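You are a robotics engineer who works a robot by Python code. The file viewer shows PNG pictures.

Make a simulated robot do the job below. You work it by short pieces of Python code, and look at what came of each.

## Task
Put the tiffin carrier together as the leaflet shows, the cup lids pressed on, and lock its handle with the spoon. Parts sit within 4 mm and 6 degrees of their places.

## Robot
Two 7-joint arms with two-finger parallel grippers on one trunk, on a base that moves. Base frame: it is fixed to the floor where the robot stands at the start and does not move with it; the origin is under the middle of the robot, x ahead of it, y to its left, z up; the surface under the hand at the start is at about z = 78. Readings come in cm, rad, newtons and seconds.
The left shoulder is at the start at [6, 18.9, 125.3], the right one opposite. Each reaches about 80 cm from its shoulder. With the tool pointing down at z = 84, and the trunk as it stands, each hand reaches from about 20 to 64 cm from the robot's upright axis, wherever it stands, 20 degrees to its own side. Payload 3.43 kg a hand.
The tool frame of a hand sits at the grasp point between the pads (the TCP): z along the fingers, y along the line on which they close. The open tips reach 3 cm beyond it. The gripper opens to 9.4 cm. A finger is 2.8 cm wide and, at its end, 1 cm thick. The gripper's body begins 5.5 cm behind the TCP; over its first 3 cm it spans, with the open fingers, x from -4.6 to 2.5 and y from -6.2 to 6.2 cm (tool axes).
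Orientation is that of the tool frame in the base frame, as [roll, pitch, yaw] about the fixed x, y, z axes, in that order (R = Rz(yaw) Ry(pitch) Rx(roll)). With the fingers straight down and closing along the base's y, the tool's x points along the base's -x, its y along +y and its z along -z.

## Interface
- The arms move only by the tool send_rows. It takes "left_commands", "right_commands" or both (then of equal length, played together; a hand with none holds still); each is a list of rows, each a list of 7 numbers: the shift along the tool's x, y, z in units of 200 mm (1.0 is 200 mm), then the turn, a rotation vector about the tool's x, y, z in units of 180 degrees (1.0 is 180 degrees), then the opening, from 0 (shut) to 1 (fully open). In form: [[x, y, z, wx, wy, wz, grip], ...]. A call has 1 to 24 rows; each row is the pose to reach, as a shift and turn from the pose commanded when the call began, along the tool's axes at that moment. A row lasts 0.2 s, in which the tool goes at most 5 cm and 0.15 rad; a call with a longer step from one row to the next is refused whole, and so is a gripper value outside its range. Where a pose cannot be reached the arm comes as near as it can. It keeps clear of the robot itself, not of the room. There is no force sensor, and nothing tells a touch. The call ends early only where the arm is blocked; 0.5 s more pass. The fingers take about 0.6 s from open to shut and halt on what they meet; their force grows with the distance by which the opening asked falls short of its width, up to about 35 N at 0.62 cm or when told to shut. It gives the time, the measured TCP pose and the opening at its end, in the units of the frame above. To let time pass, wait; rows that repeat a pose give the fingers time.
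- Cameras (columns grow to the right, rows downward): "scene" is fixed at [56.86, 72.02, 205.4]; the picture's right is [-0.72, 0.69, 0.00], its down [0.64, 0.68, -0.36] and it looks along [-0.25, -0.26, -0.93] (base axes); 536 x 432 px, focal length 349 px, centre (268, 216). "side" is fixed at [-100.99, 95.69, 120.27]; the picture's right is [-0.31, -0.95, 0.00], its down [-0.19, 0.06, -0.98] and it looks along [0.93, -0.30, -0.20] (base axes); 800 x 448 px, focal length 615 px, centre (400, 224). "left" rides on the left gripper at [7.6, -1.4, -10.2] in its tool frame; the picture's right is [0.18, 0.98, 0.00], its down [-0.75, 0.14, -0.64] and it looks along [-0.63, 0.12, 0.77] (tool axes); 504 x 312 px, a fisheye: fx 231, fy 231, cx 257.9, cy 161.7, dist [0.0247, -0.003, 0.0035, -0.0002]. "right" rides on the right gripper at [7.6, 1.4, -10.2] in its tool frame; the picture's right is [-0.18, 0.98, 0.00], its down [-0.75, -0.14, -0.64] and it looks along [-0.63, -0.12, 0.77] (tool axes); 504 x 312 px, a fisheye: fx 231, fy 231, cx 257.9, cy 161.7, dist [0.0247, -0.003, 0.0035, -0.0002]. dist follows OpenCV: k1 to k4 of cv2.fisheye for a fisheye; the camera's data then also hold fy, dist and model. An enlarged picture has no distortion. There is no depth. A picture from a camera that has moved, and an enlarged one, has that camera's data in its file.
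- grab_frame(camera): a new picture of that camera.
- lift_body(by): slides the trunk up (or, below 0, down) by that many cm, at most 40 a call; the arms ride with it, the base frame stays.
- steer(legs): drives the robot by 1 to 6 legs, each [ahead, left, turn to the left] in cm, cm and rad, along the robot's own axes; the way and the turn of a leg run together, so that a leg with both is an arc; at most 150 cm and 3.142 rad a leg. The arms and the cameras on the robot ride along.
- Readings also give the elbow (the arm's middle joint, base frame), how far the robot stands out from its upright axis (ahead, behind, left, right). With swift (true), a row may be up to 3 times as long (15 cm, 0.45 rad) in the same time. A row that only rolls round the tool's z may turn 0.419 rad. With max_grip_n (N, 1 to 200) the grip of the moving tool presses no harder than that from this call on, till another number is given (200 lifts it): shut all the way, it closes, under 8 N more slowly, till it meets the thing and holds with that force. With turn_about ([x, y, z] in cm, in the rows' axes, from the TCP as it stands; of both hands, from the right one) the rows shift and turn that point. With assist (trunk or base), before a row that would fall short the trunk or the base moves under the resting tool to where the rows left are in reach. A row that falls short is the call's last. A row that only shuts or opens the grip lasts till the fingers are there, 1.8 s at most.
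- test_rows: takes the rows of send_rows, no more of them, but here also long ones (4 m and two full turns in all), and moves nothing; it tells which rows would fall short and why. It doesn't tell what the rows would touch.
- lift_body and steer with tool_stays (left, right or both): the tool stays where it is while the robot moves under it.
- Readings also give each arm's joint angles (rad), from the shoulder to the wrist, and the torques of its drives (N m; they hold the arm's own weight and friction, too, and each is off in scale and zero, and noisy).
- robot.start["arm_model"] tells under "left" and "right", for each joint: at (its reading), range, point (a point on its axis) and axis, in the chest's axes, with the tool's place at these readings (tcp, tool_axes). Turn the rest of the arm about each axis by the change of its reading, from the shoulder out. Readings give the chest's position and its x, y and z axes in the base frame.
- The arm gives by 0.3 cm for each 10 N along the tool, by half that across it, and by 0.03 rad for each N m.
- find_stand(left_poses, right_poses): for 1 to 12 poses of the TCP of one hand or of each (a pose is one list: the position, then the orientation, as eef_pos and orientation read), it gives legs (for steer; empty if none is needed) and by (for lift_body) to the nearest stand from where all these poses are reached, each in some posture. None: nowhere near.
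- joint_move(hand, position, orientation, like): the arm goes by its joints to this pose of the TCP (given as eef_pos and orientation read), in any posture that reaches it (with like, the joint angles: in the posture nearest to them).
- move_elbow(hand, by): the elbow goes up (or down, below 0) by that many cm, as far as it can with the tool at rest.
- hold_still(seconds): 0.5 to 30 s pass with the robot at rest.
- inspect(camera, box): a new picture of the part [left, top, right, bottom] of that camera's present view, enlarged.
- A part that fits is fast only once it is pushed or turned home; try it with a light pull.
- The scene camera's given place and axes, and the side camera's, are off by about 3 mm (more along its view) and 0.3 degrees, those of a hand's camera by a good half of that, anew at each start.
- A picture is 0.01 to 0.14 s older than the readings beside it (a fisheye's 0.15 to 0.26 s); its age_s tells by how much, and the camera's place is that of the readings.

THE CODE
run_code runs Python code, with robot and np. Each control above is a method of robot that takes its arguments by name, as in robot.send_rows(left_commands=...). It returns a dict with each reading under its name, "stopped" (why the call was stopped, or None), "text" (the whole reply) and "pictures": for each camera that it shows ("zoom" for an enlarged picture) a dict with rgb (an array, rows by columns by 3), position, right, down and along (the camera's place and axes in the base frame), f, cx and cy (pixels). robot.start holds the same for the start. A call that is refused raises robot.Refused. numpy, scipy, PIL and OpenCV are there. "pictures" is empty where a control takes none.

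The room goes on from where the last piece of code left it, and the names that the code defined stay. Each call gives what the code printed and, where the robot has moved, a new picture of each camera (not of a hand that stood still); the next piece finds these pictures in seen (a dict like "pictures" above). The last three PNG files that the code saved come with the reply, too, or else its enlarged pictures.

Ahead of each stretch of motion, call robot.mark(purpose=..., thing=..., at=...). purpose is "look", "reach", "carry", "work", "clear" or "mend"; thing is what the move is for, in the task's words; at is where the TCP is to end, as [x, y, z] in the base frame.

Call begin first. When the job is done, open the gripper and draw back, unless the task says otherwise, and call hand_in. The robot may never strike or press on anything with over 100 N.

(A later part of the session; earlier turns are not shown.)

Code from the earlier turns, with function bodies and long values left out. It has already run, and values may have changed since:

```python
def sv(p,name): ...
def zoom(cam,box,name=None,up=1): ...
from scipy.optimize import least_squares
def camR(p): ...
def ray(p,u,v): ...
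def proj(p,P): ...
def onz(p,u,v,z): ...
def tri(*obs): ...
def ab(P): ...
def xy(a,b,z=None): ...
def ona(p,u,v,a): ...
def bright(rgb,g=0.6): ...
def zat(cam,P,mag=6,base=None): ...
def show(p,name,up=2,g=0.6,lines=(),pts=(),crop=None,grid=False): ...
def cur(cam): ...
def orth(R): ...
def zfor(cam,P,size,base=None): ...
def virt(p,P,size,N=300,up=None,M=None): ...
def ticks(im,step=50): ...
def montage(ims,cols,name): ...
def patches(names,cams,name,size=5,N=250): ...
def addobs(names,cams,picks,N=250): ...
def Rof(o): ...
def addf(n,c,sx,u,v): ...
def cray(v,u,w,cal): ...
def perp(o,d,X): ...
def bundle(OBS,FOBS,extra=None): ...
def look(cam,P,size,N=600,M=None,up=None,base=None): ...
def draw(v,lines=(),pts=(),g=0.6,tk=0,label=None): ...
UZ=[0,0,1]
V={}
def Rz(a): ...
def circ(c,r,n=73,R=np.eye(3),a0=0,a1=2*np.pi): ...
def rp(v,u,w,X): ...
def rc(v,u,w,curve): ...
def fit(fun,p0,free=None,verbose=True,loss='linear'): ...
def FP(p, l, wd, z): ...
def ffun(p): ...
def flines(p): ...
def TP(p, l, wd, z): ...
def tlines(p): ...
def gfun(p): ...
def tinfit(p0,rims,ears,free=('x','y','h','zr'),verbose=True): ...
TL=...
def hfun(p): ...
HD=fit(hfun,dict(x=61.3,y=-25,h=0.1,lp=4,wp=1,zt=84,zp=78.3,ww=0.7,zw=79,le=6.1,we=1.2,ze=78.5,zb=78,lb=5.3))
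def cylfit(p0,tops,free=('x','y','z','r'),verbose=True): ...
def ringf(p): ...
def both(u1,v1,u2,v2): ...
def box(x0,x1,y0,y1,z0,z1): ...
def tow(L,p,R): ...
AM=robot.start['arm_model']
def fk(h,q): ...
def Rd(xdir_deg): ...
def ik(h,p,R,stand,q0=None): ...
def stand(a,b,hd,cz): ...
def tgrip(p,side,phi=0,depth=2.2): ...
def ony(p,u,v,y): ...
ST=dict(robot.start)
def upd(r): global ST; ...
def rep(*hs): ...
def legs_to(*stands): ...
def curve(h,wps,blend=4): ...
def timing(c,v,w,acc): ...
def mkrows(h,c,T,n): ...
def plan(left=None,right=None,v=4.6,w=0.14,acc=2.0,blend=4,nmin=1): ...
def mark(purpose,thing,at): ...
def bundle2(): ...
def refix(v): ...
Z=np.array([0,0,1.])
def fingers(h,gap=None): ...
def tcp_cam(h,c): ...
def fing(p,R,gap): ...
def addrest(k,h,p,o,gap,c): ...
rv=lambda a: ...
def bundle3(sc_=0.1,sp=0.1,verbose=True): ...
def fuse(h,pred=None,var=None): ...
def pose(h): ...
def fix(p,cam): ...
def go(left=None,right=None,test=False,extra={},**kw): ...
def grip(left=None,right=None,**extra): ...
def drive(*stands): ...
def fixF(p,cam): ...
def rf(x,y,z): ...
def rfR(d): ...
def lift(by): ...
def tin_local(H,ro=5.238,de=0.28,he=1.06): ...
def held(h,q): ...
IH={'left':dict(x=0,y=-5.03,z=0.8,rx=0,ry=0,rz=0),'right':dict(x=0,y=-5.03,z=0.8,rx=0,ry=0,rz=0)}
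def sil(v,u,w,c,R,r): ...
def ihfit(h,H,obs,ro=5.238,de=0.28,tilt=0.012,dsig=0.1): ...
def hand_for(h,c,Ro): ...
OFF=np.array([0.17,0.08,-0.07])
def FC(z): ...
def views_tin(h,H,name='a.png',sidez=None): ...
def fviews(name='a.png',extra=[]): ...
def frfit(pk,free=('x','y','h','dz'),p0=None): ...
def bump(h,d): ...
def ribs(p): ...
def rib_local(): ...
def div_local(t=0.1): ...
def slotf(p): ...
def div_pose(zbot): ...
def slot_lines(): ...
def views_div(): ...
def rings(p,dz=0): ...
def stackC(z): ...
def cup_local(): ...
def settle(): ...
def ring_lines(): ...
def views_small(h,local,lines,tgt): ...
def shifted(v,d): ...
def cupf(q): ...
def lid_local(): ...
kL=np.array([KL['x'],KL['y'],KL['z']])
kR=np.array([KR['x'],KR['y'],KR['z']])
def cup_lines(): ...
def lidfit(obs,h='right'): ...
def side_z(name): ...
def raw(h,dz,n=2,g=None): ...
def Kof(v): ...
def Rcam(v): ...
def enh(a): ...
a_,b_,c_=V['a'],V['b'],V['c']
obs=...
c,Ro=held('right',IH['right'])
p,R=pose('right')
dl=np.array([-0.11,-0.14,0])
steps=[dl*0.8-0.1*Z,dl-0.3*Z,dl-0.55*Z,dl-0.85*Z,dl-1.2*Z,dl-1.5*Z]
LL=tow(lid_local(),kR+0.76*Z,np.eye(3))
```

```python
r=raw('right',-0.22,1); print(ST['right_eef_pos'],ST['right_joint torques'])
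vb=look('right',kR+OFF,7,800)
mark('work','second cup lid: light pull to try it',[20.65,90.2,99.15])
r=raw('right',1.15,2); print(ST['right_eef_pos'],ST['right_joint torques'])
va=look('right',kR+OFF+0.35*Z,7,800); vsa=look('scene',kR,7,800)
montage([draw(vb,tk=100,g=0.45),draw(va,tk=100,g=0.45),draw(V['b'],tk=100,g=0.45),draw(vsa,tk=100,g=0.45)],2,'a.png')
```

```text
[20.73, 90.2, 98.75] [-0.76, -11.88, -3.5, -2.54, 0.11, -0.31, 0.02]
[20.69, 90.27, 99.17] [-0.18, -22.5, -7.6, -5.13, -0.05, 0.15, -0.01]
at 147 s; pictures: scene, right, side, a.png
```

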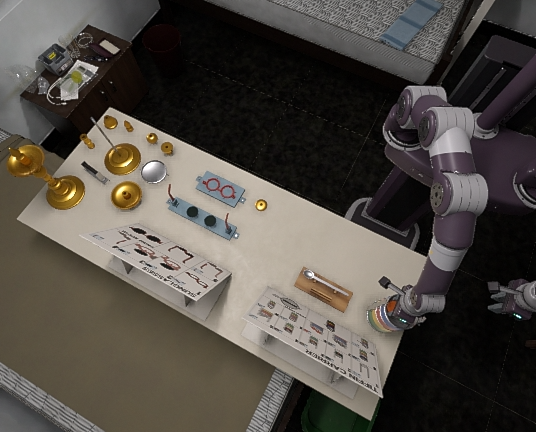

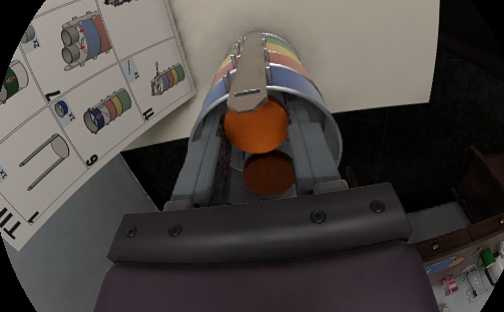

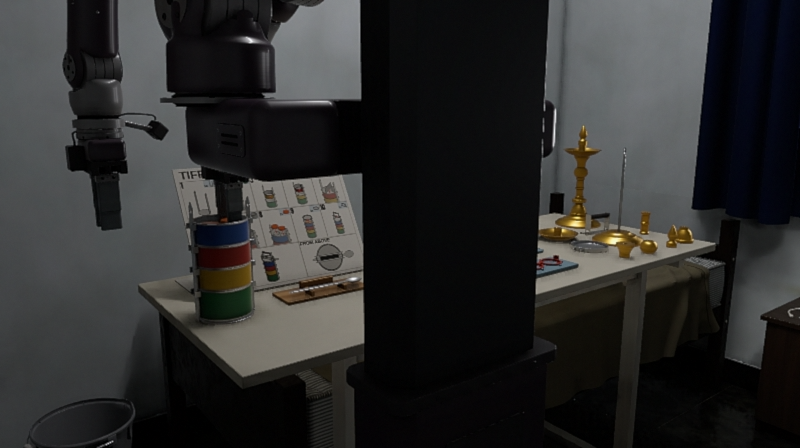

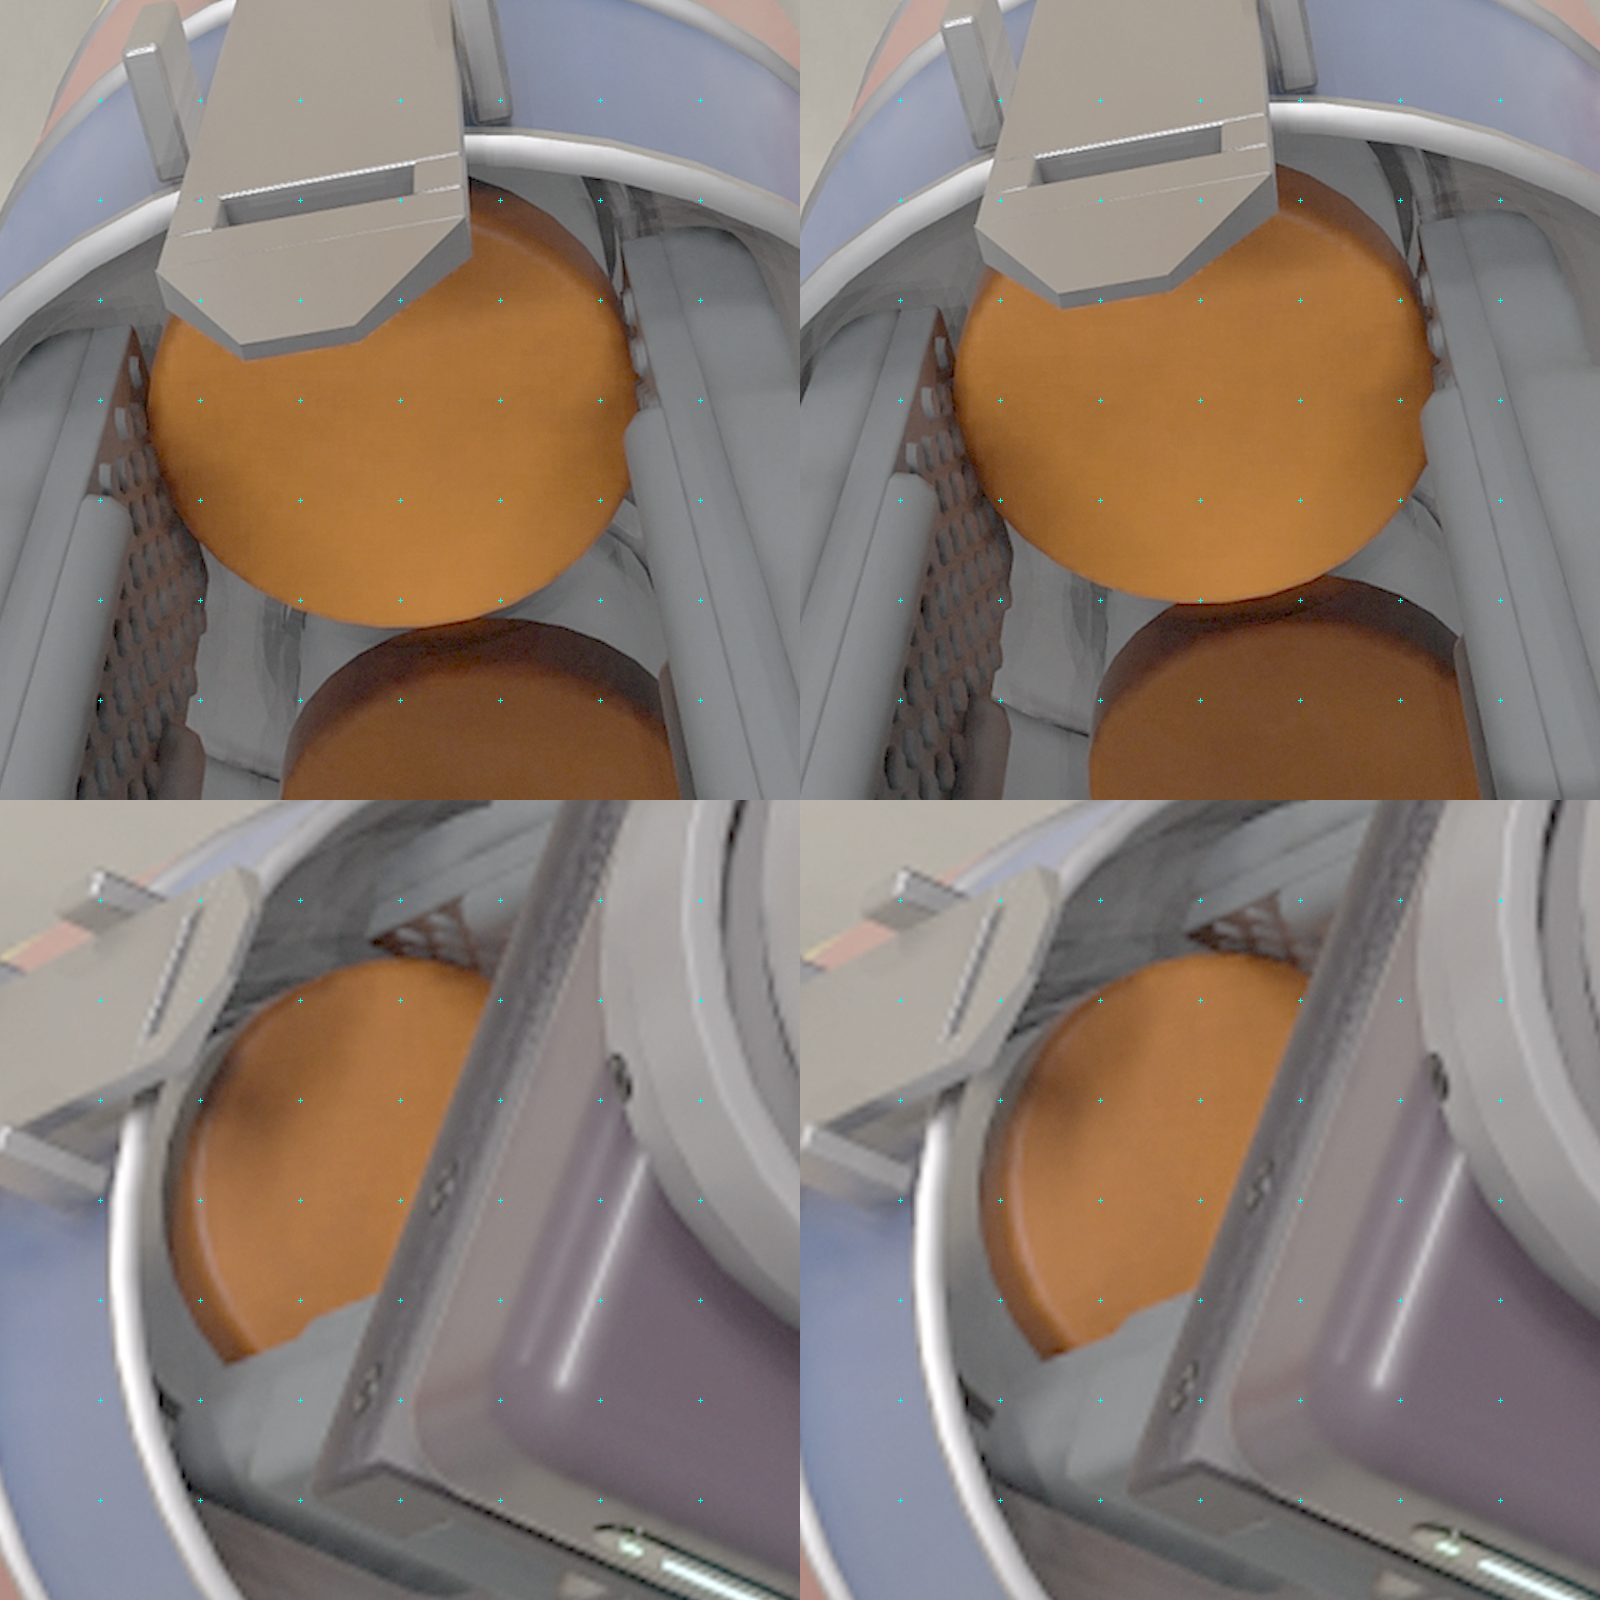

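```python
mark('carry','cup with its lid: set back in its ring',[20.65,90.2,98.75])
r=raw('right',-0.45,1)
mark('clear','second cup lid',[20.65,90.2,98.75])
r=grip(right=4.6); fuse('right'); rep()
print(TL); print(HD)
Pt=np.array([TL['x'],TL['y'],79]); Ph=np.array([HD['x'],HD['y'],81])
V['ts']=look('scene',Pt,16,800); V['td']=look('side',Pt,16,800,up=UZ); V['hs']=look('scene',Ph,16,800); V['hd']=look('side',Ph,16,800,up=UZ)
montage([draw(V[k],tk=100) for k in('ts','td','hs','hd')],2,'a.png')
v=look('scene',xy(22,-120,80),70,1100); montage([draw(v)],1,'b.png')
```

```text
left pos [ -0.25 108.84 103.8 ] ab [ 13.96  14.27 103.8 ] xdir-TH -90.66 tilt [-0.17 -0.4 ] gap 2.41 q [0.27 0.35 0.72 1.89 0.02 0.2  1.28] tq [  0.28 -10.98  -6.93  -1.7    0.04  -0.05  -0.15]
right pos [20.45 90.3  98.66] ab [27.76 -9.84 98.66] xdir-TH -90.03 tilt [ 0.16 -0.15] gap 4.66 q [-0.47  0.96  0.38  1.2  -0.01  0.59 -1.09] tq [  0.12 -22.66  -7.48  -4.91   0.     0.13  -0.09]
t 147.7 base ab [-20.79 -12.06] hd -0.48 chest z 130.61
{'x': 43.890514903418726, 'y': -8.769857883377387, 'h': 0.4007804042857238, 'zr': 79.35963531970691, 'ro': 5.248572571880702, 'de': 0.34018547373809427, 'le': 6.114120069788335, 'we': 1.203733347001186, 'he': 0.5, 'zb': 77.95}
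{'x': 61.554111406538475, 'y': -24.136883084592345, 'h': 0.1865525637220815, 'lp': 4.18583134229824, 'wp': 0.9882368156255562, 'zt': 84.15349850386617, 'zp': 78.35694926044641, 'ww': 0.7139525584602614, 'zw': 79.14759285923708, 'le': 6.139063757787582, 'we': 1.1800312734194491, 'ze': 78.48060433868022, 'zb': 78.02135047282769, 'lb': 5.346214721191841}
at 148 s; pictures: scene, right, side, a.png, b.png
```

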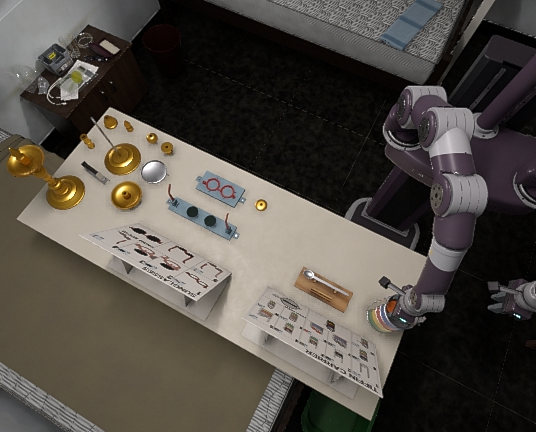

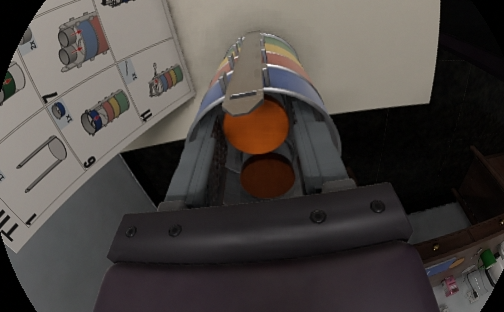

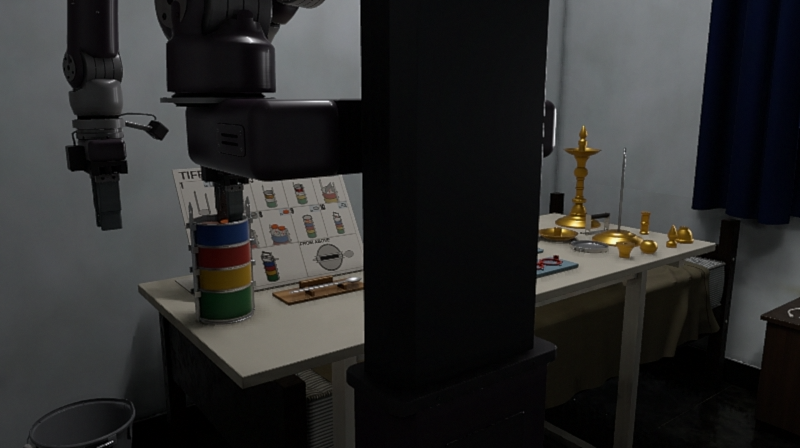

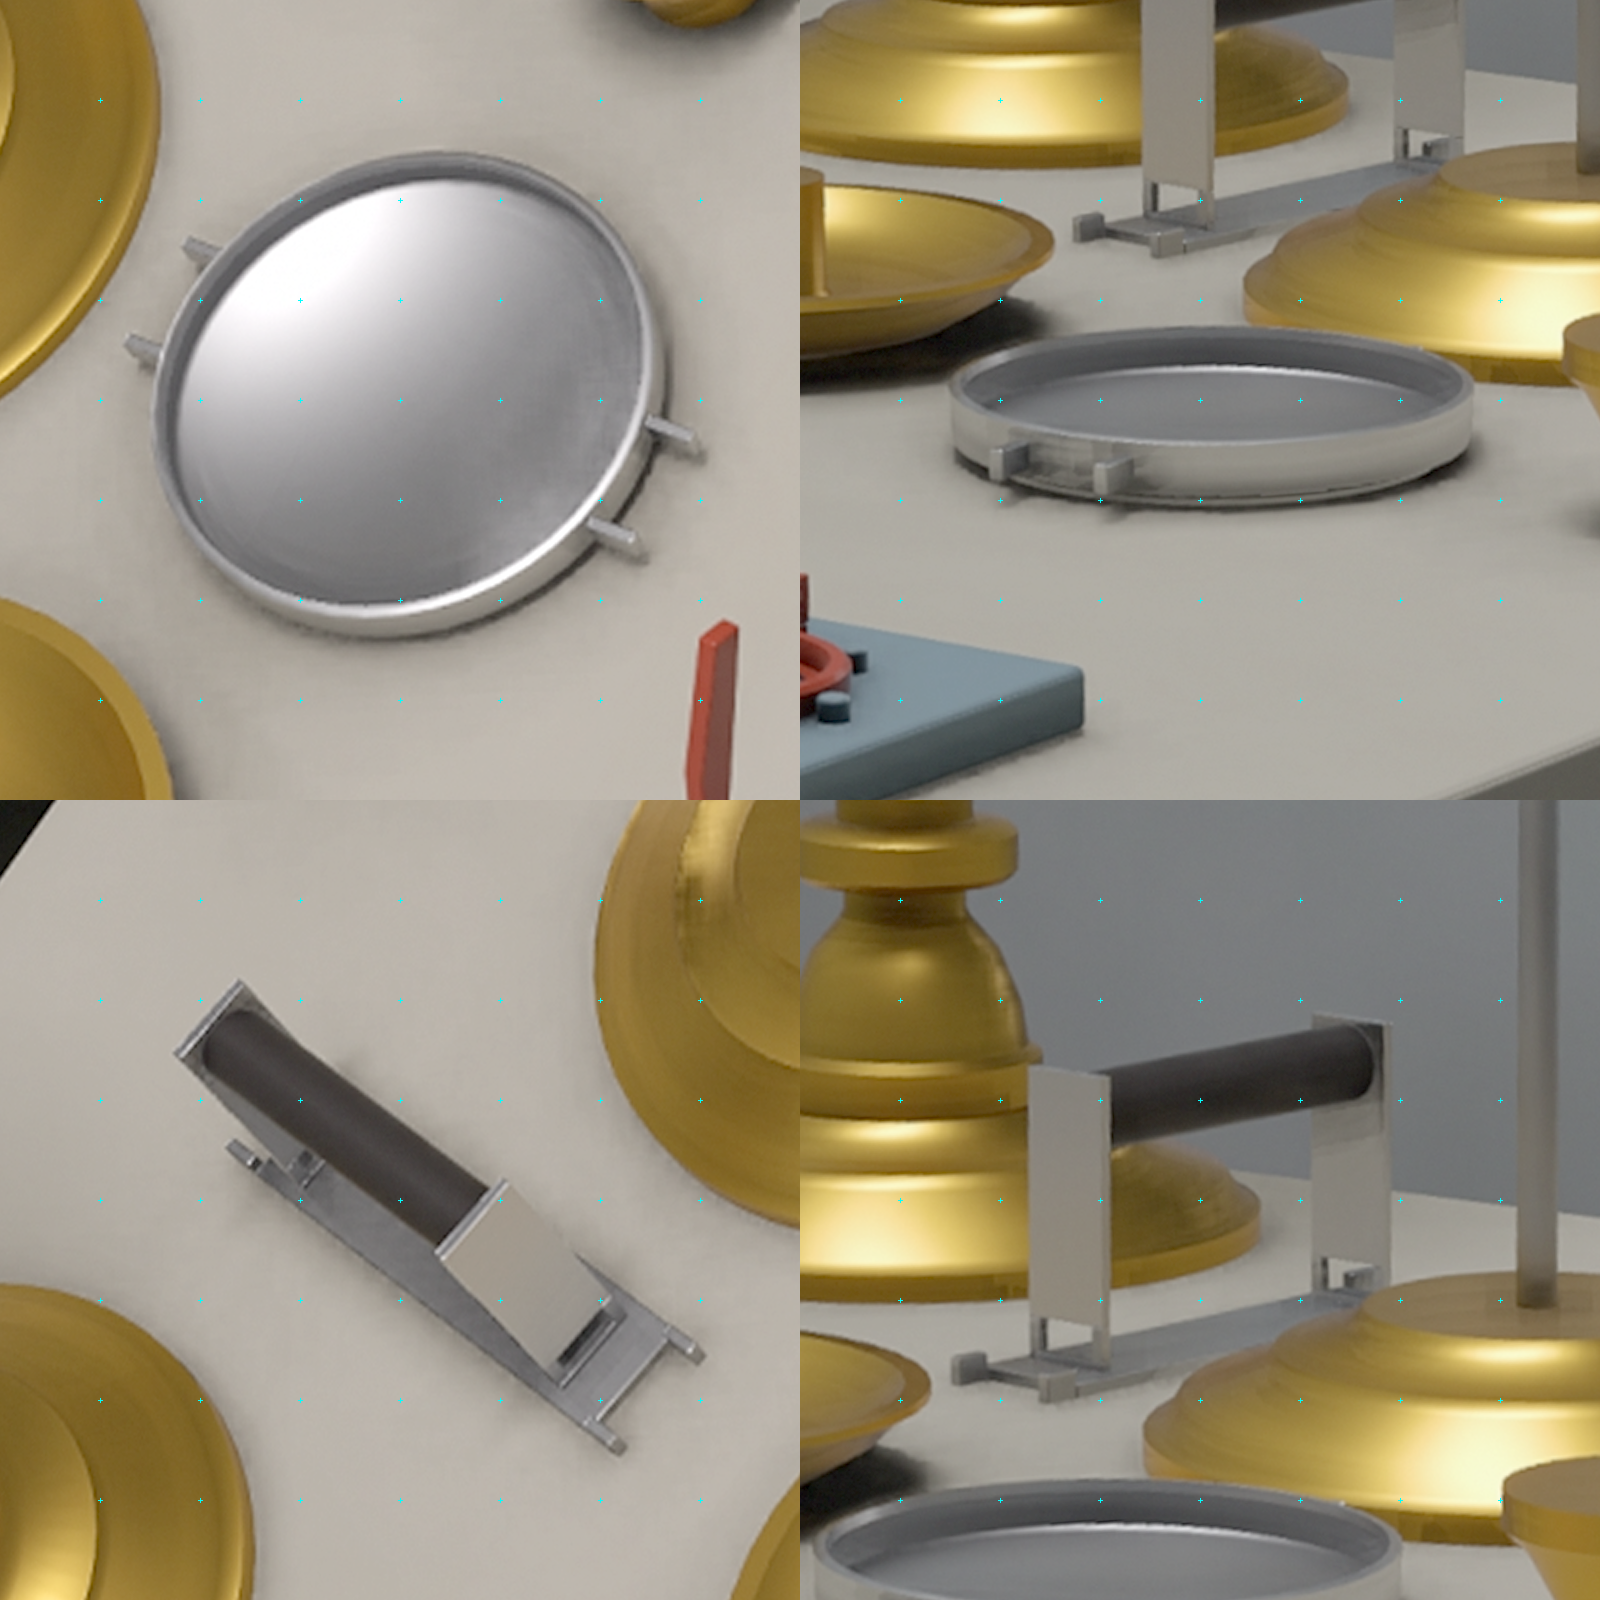

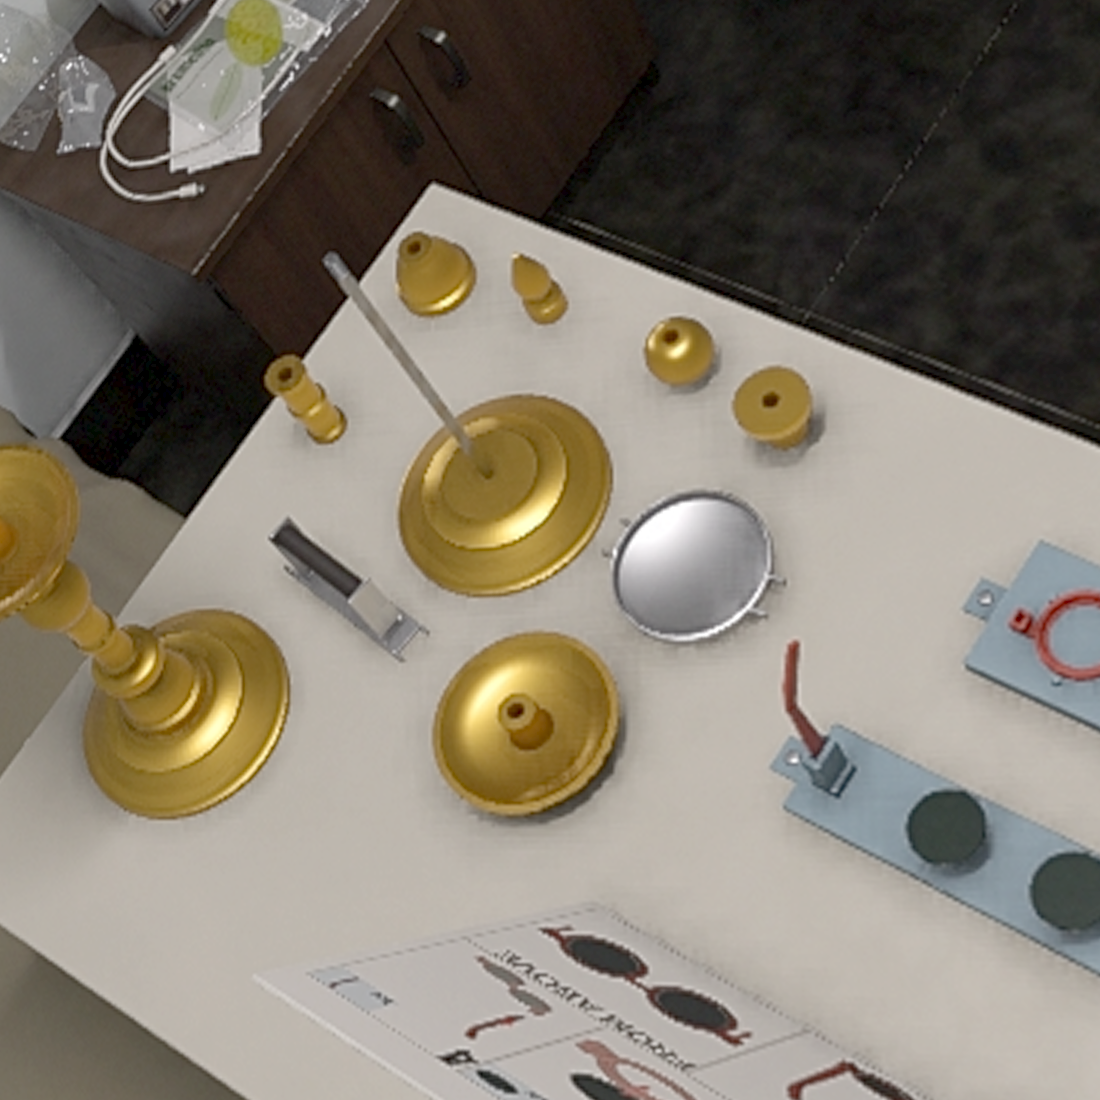

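```python
def hlines(p):
    L=[]; zb=p['zb']
    for s in(-1,1):
        l=s*p['lp']
        L.append(np.array([TP(p,l,a*p['wp'],z) for a,z in((-1,p['zp']),(1,p['zp']),(1,p['zt']),(-1,p['zt']),(-1,p['zp']))]))
        L.append(np.array([TP(p,l,a*p['ww'],z) for a,z in((-1,p['zp']),(-1,p['zw']),(1,p['zw']),(1,p['zp']))]))
        for t in(-1,1):
            L.append(np.array([TP(p,s*p['lb'],t*p['we'],p['ze']),TP(p,s*p['le'],t*p['we'],p['ze']),TP(p,s*p['le'],t*p['we'],zb),TP(p,s*p['le'],t*(p['we']-0.22),zb),TP(p,s*p['le'],t*(p['we']-0.22),p['ze']),TP(p,s*p['le'],t*p['we'],p['ze'])]))
    L.append(np.array([TP(p,a*p['lb'],b*p['we'],p['zp']) for a,b in((-1,-1),(1,-1),(1,1),(-1,1),(-1,-1))]))
    return L
V['ts']=look('scene',Pt,13.5,900); V['td']=look('side',Pt,13.5,900,M=450,up=UZ); V['hs']=look('scene',Ph,13.5,900); V['hd']=look('side',Ph,13.5,900,up=UZ)
montage([draw(V['ts'],tlines(TL),tk=100),draw(V['td'],tlines(TL),tk=100),draw(V['hs'],hlines(HD),tk=100),draw(V['hd'],hlines(HD),tk=100)],2,'a.png')
```

```text
at 148 s; pictures: a.png
```

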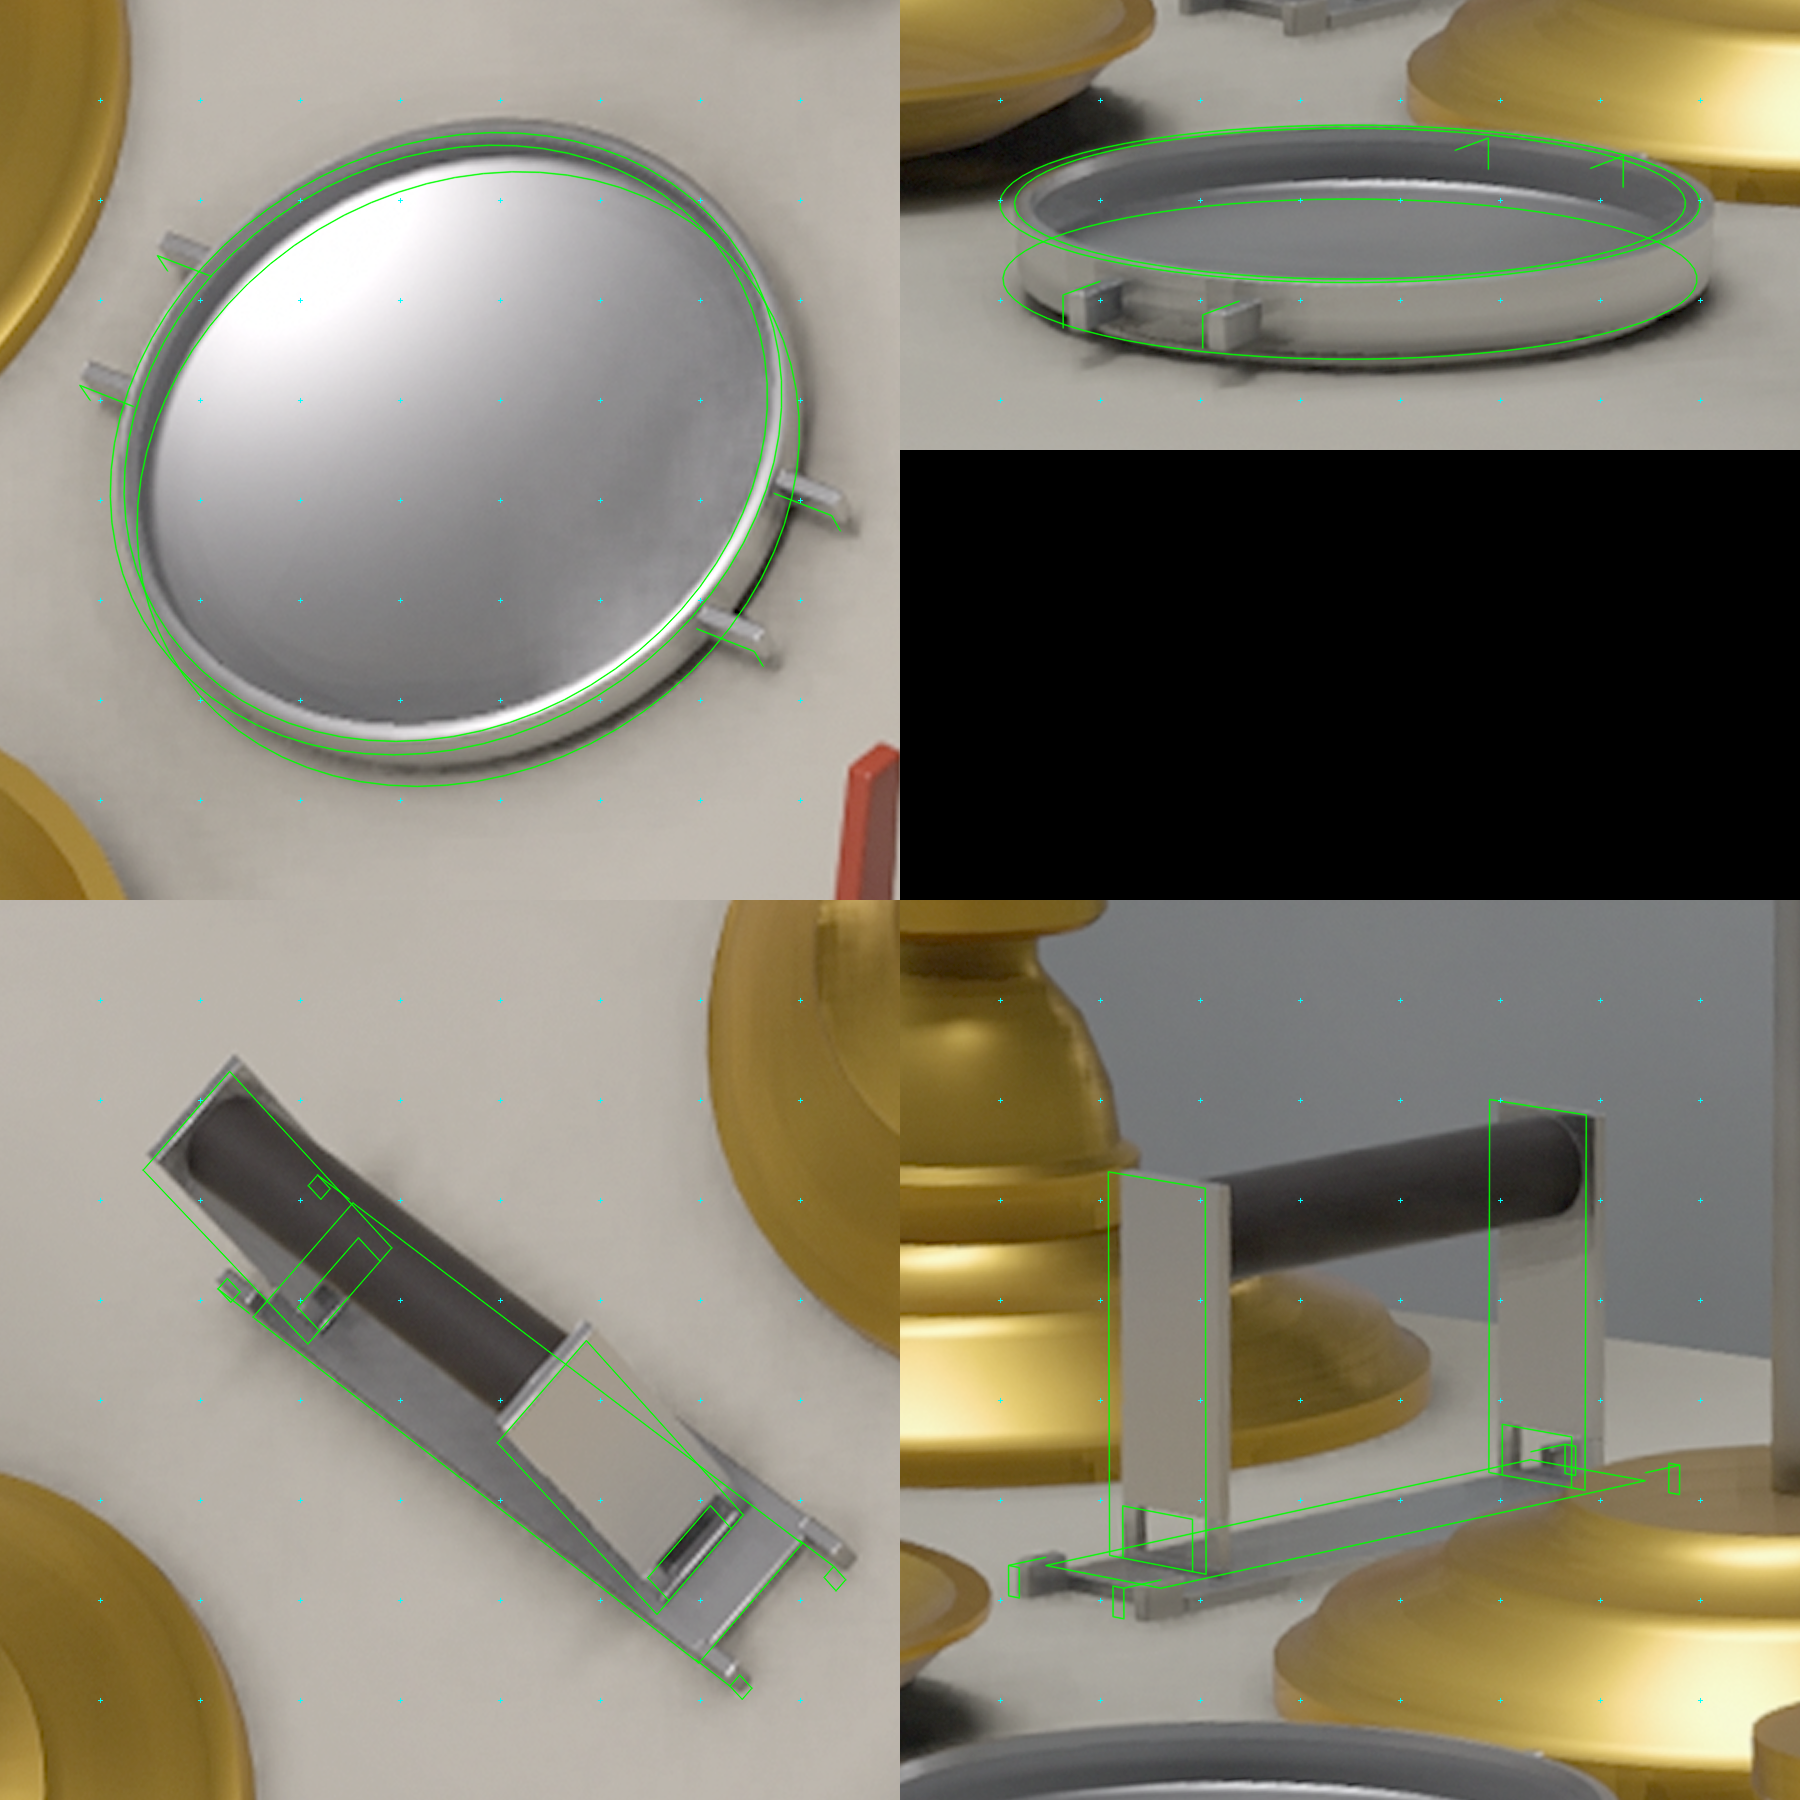

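```python
def shiftfit(P,vs,ds,vd,dd):
    P=np.array(P,float); a=proj(vs,P[None])[0]+ds; b=proj(vd,P[None])[0]+dd
    s=least_squares(lambda d:np.r_[proj(vs,(P+d)[None])[0]-a,proj(vd,(P+d)[None])[0]-b],np.zeros(3)); print(s.x,s.fun); return s.x
d=shiftfit(TP(TL,0,0,TL['zr']),V['ts'],[6,-15],V['td'],[14,0]); TL2=dict(TL,x=TL['x']+d[0],y=TL['y']+d[1],zr=TL['zr']+d[2],zb=TL['zb']+d[2])
d=shiftfit(TP(HD,0,0,82),V['hs'],[4,-16],V['hd'],[14,0]); HD2=dict(HD,x=HD['x']+d[0],y=HD['y']+d[1]); 
for k in('zt','zp','zw','ze','zb'): HD2[k]+=d[2]
montage([draw(V['ts'],tlines(TL2),tk=100),draw(V['td'],tlines(TL2),tk=100),draw(V['hs'],hlines(HD2),tk=100),draw(V['hd'],hlines(HD2),tk=100)],2,'a.png')
v=look('side',xy(46,-30,86),42,1400,M=900,up=UZ); montage([draw(v)],1,'b.png')
```

```text
[-0.21 -0.11  0.03] [ 0.13  0.44  0.38 -0.24]
[-0.19 -0.14  0.02] [ 0.36  1.23  1.07 -0.73]
at 148 s; pictures: a.png, b.png
```

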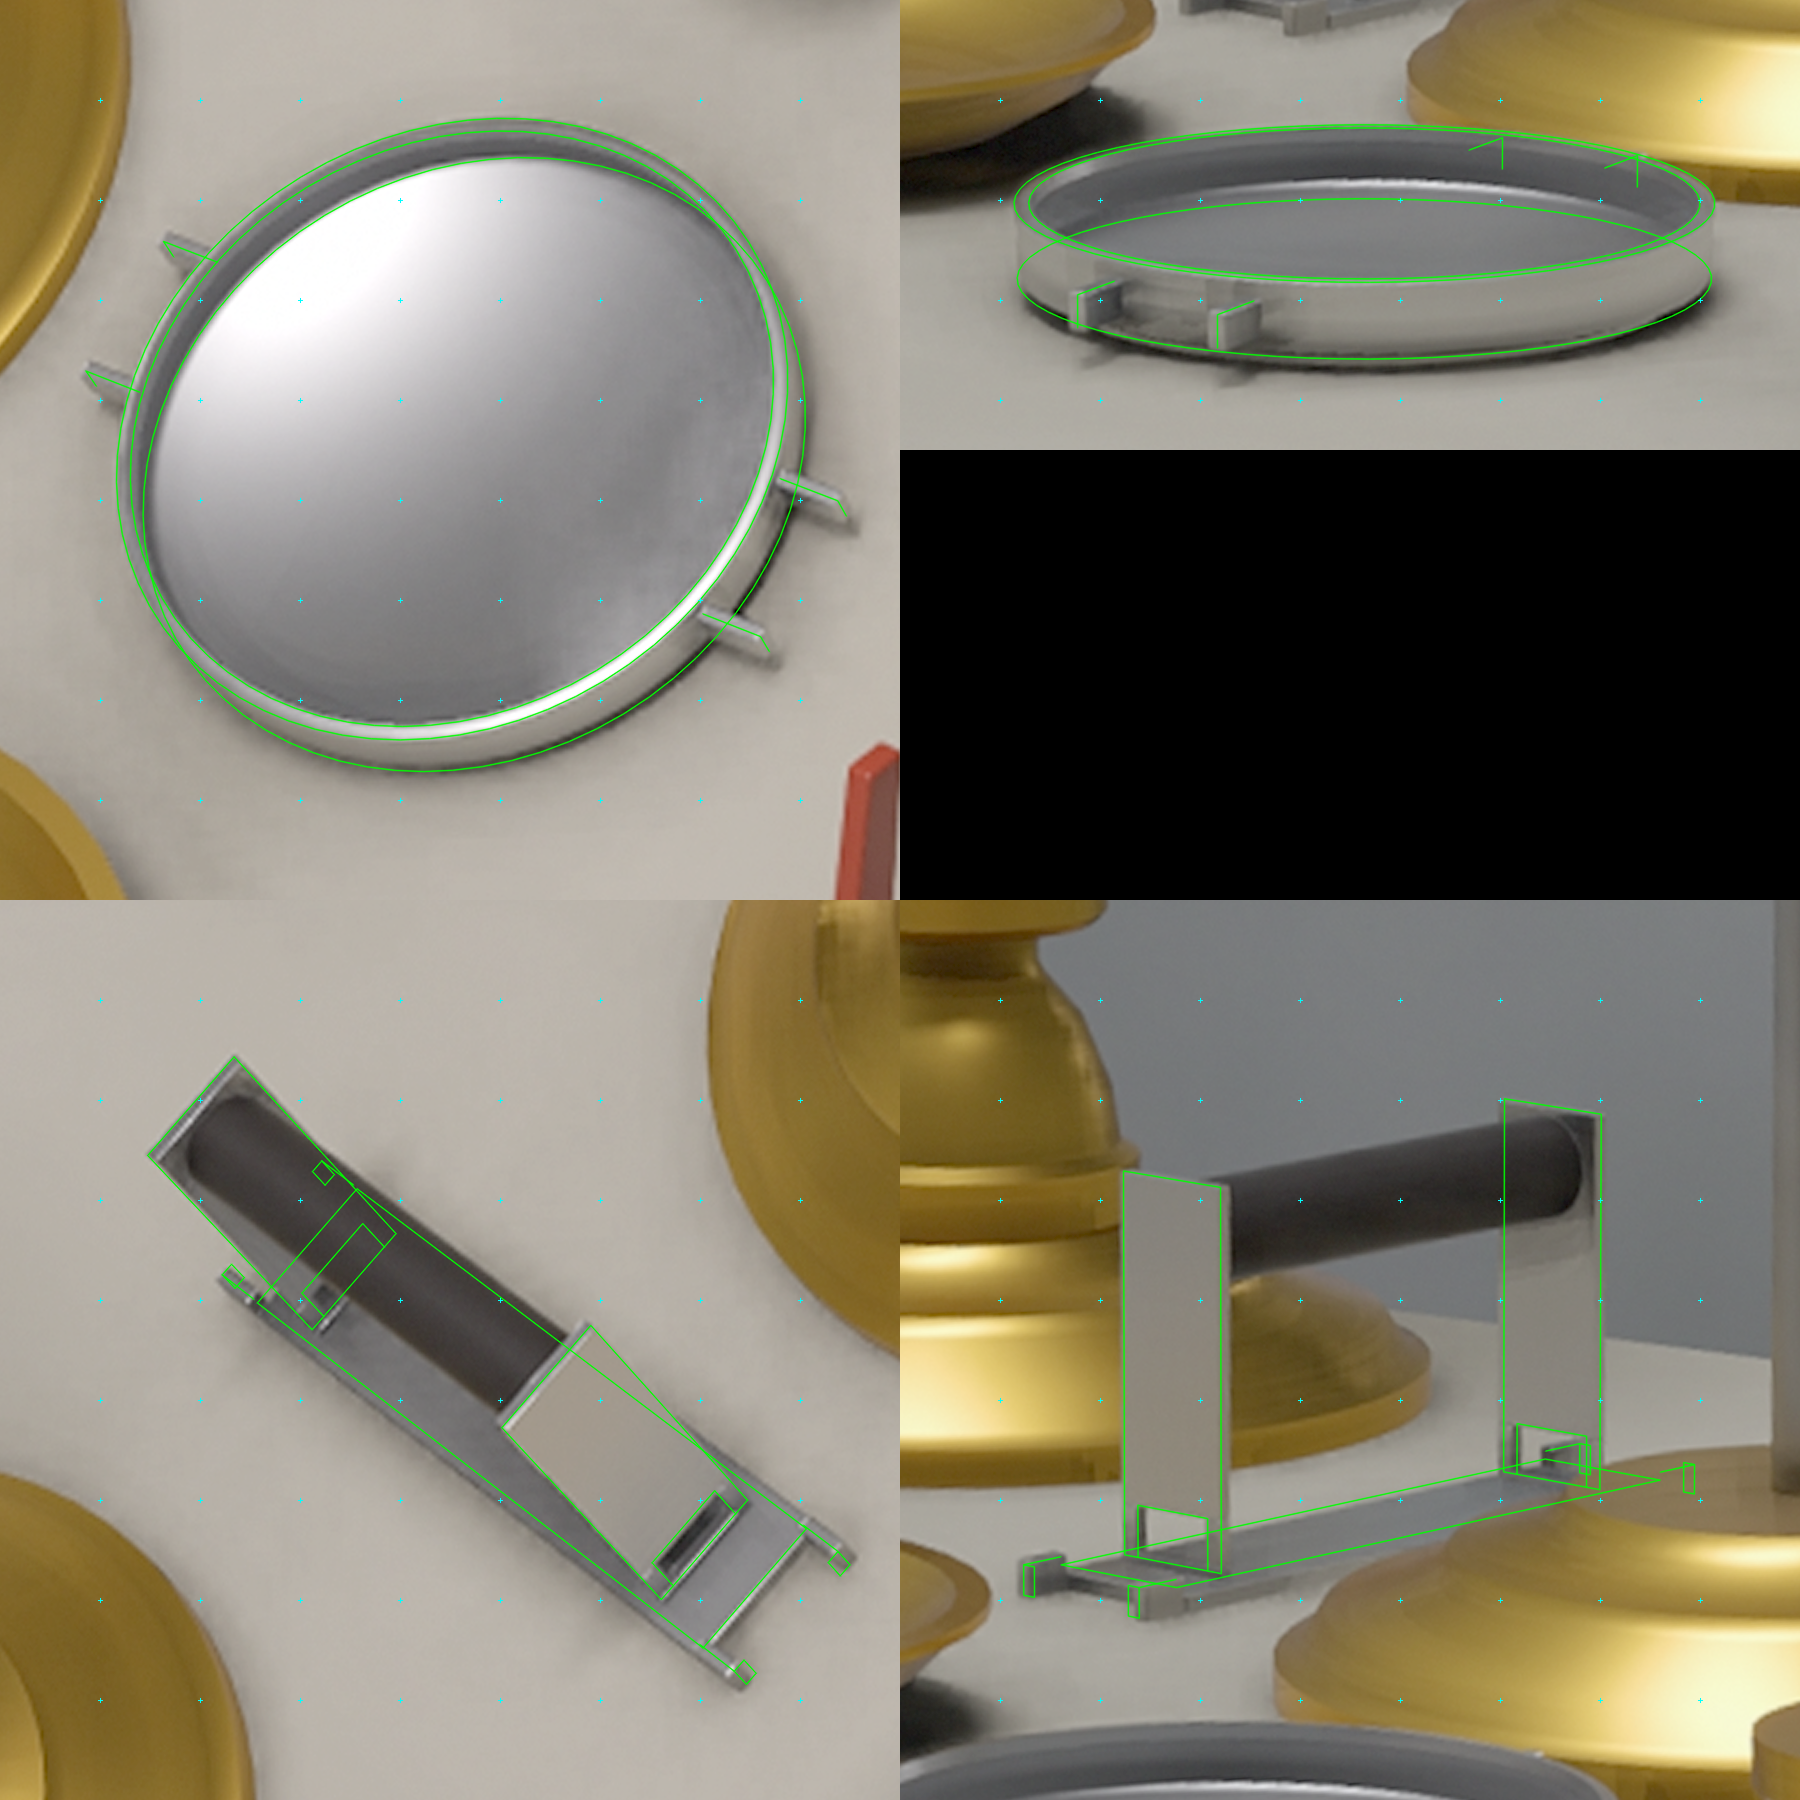

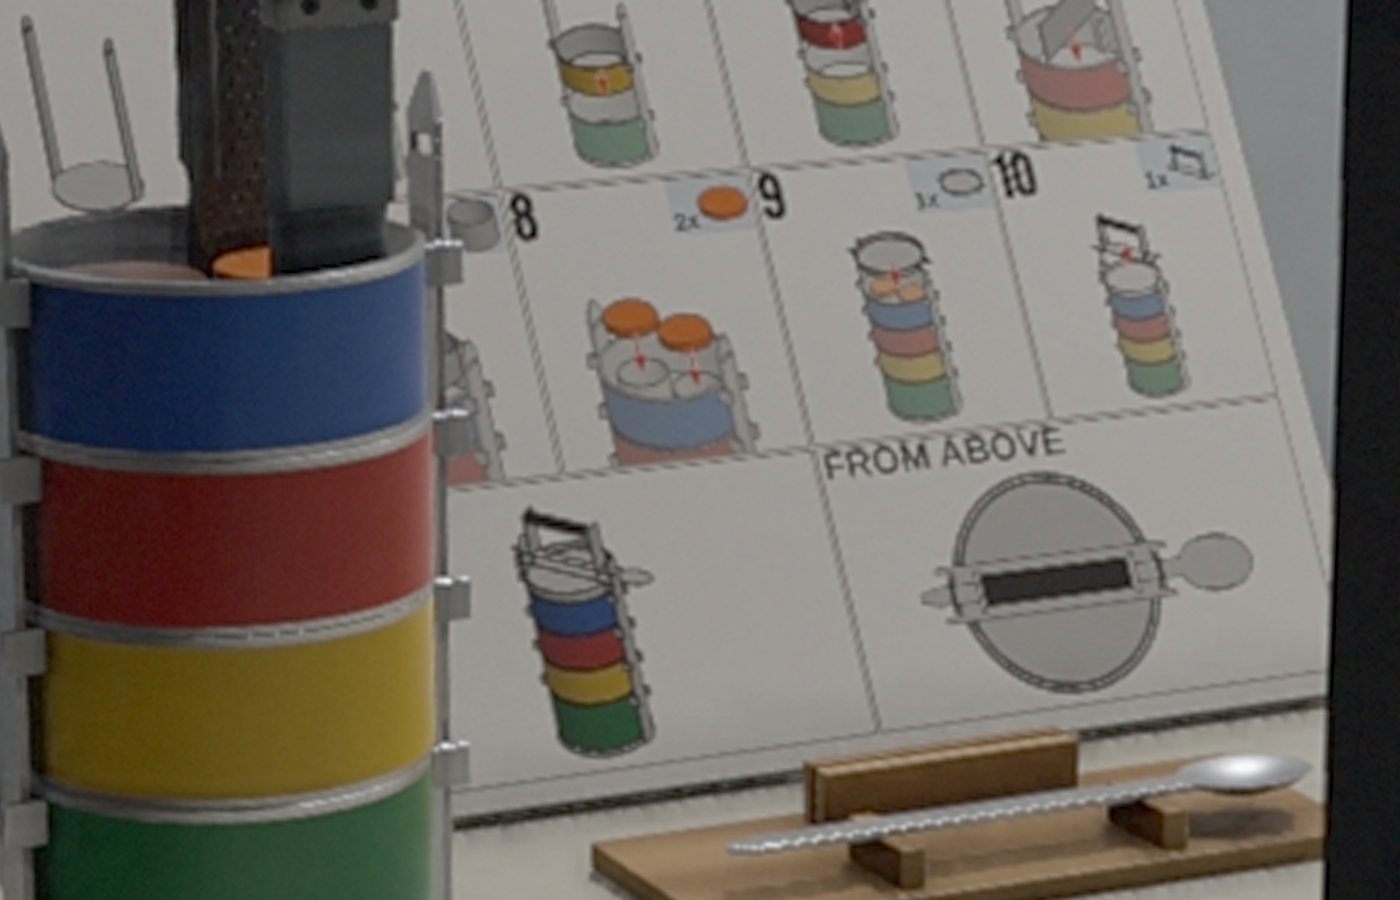

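```python
TL=TL2; HD=HD2
S3=stand(-21,-115,0,130.6)
RL=Rd(np.degrees(TL['h'])-90); RH=Rd(np.degrees(HD['h'])-90)
GL=tgrip(TL,-1,0,0.68)+OFF; GH=TP(HD,0,0,83.25+1.6)+OFF
print(GL,ab(GL),GH,ab(GH))
for cz in(131,128,125,122):
    s=stand(-21,-115,0,cz); ql,e=ik('left',GL,RL,s); qr,e2=ik('right',GH,RH,s,q0=np.array(ST['right_joint angles'])); print(cz,ql,e,qr,e2)
print(np.array(AM['right']['range']).T); print(np.array(AM['right']['point']), AM['right']['tcp'])
v1=look('scene',xy(40,-137,100),50,800); v2=look('side',xy(33,-132,98),50,800,up=UZ)
def cyl(a,b,r,z0,z1): return [circ(xy(a,b,z0),r),circ(xy(a,b,z1),r),np.array([xy(a,b,z0),xy(a,b,z1)])]
L=cyl(19.9,-126,0.4,81,106)+cyl(43,-137,5.5,104,111)+cyl(43,-137,8,78,78.5)
montage([draw(v1,L,tk=100),draw(v2,L,tk=100)],2,'a.png')
```

```text
[ 39.22 -10.76  81.64] [  13.75 -111.67   81.64] [ 61.53 -24.2   84.78] [  30.7  -131.45   84.78]
131 [-0.49  1.28  0.47  1.41 -0.06 -0.02  2.2 ] 0.0 [-0.05  1.4   0.33  0.94 -0.    0.47 -1.38] 0.0
128 [-0.49  1.13  0.58  1.43  1.02  0.    1.12] 0.0 [-0.05  1.29  0.36  1.02 -0.    0.47 -1.38] 0.0
125 [-0.49  1.05  0.54  1.55  1.02  0.    1.13] 0.0 [-0.05  1.18  0.38  1.09 -0.    0.48 -1.38] 0.0
122 [-0.49  1.    0.44  1.7   1.01  0.    1.13] 0.0 [-0.05  1.09  0.4   1.16 -0.    0.5  -1.38] 0.0
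[[-2.25 -0.31 -0.45  0.03 -2.86 -2.01 -3.  ]
 [ 2.25  2.71  1.66  2.57  2.86  0.96  3.  ]]
[[  5.9  -19.01  -9.98]
 [  5.89 -19.02   0.02]
 [ 11.16 -15.28  14.53]
 [ 20.52  -8.62  26.02]
 [ 26.69  -4.22  20.59]
 [ 34.75   1.52   5.08]
 [ 34.76   1.53  -1.92]] [34.77, 1.54, -15.42]
at 148 s; pictures: a.png
```

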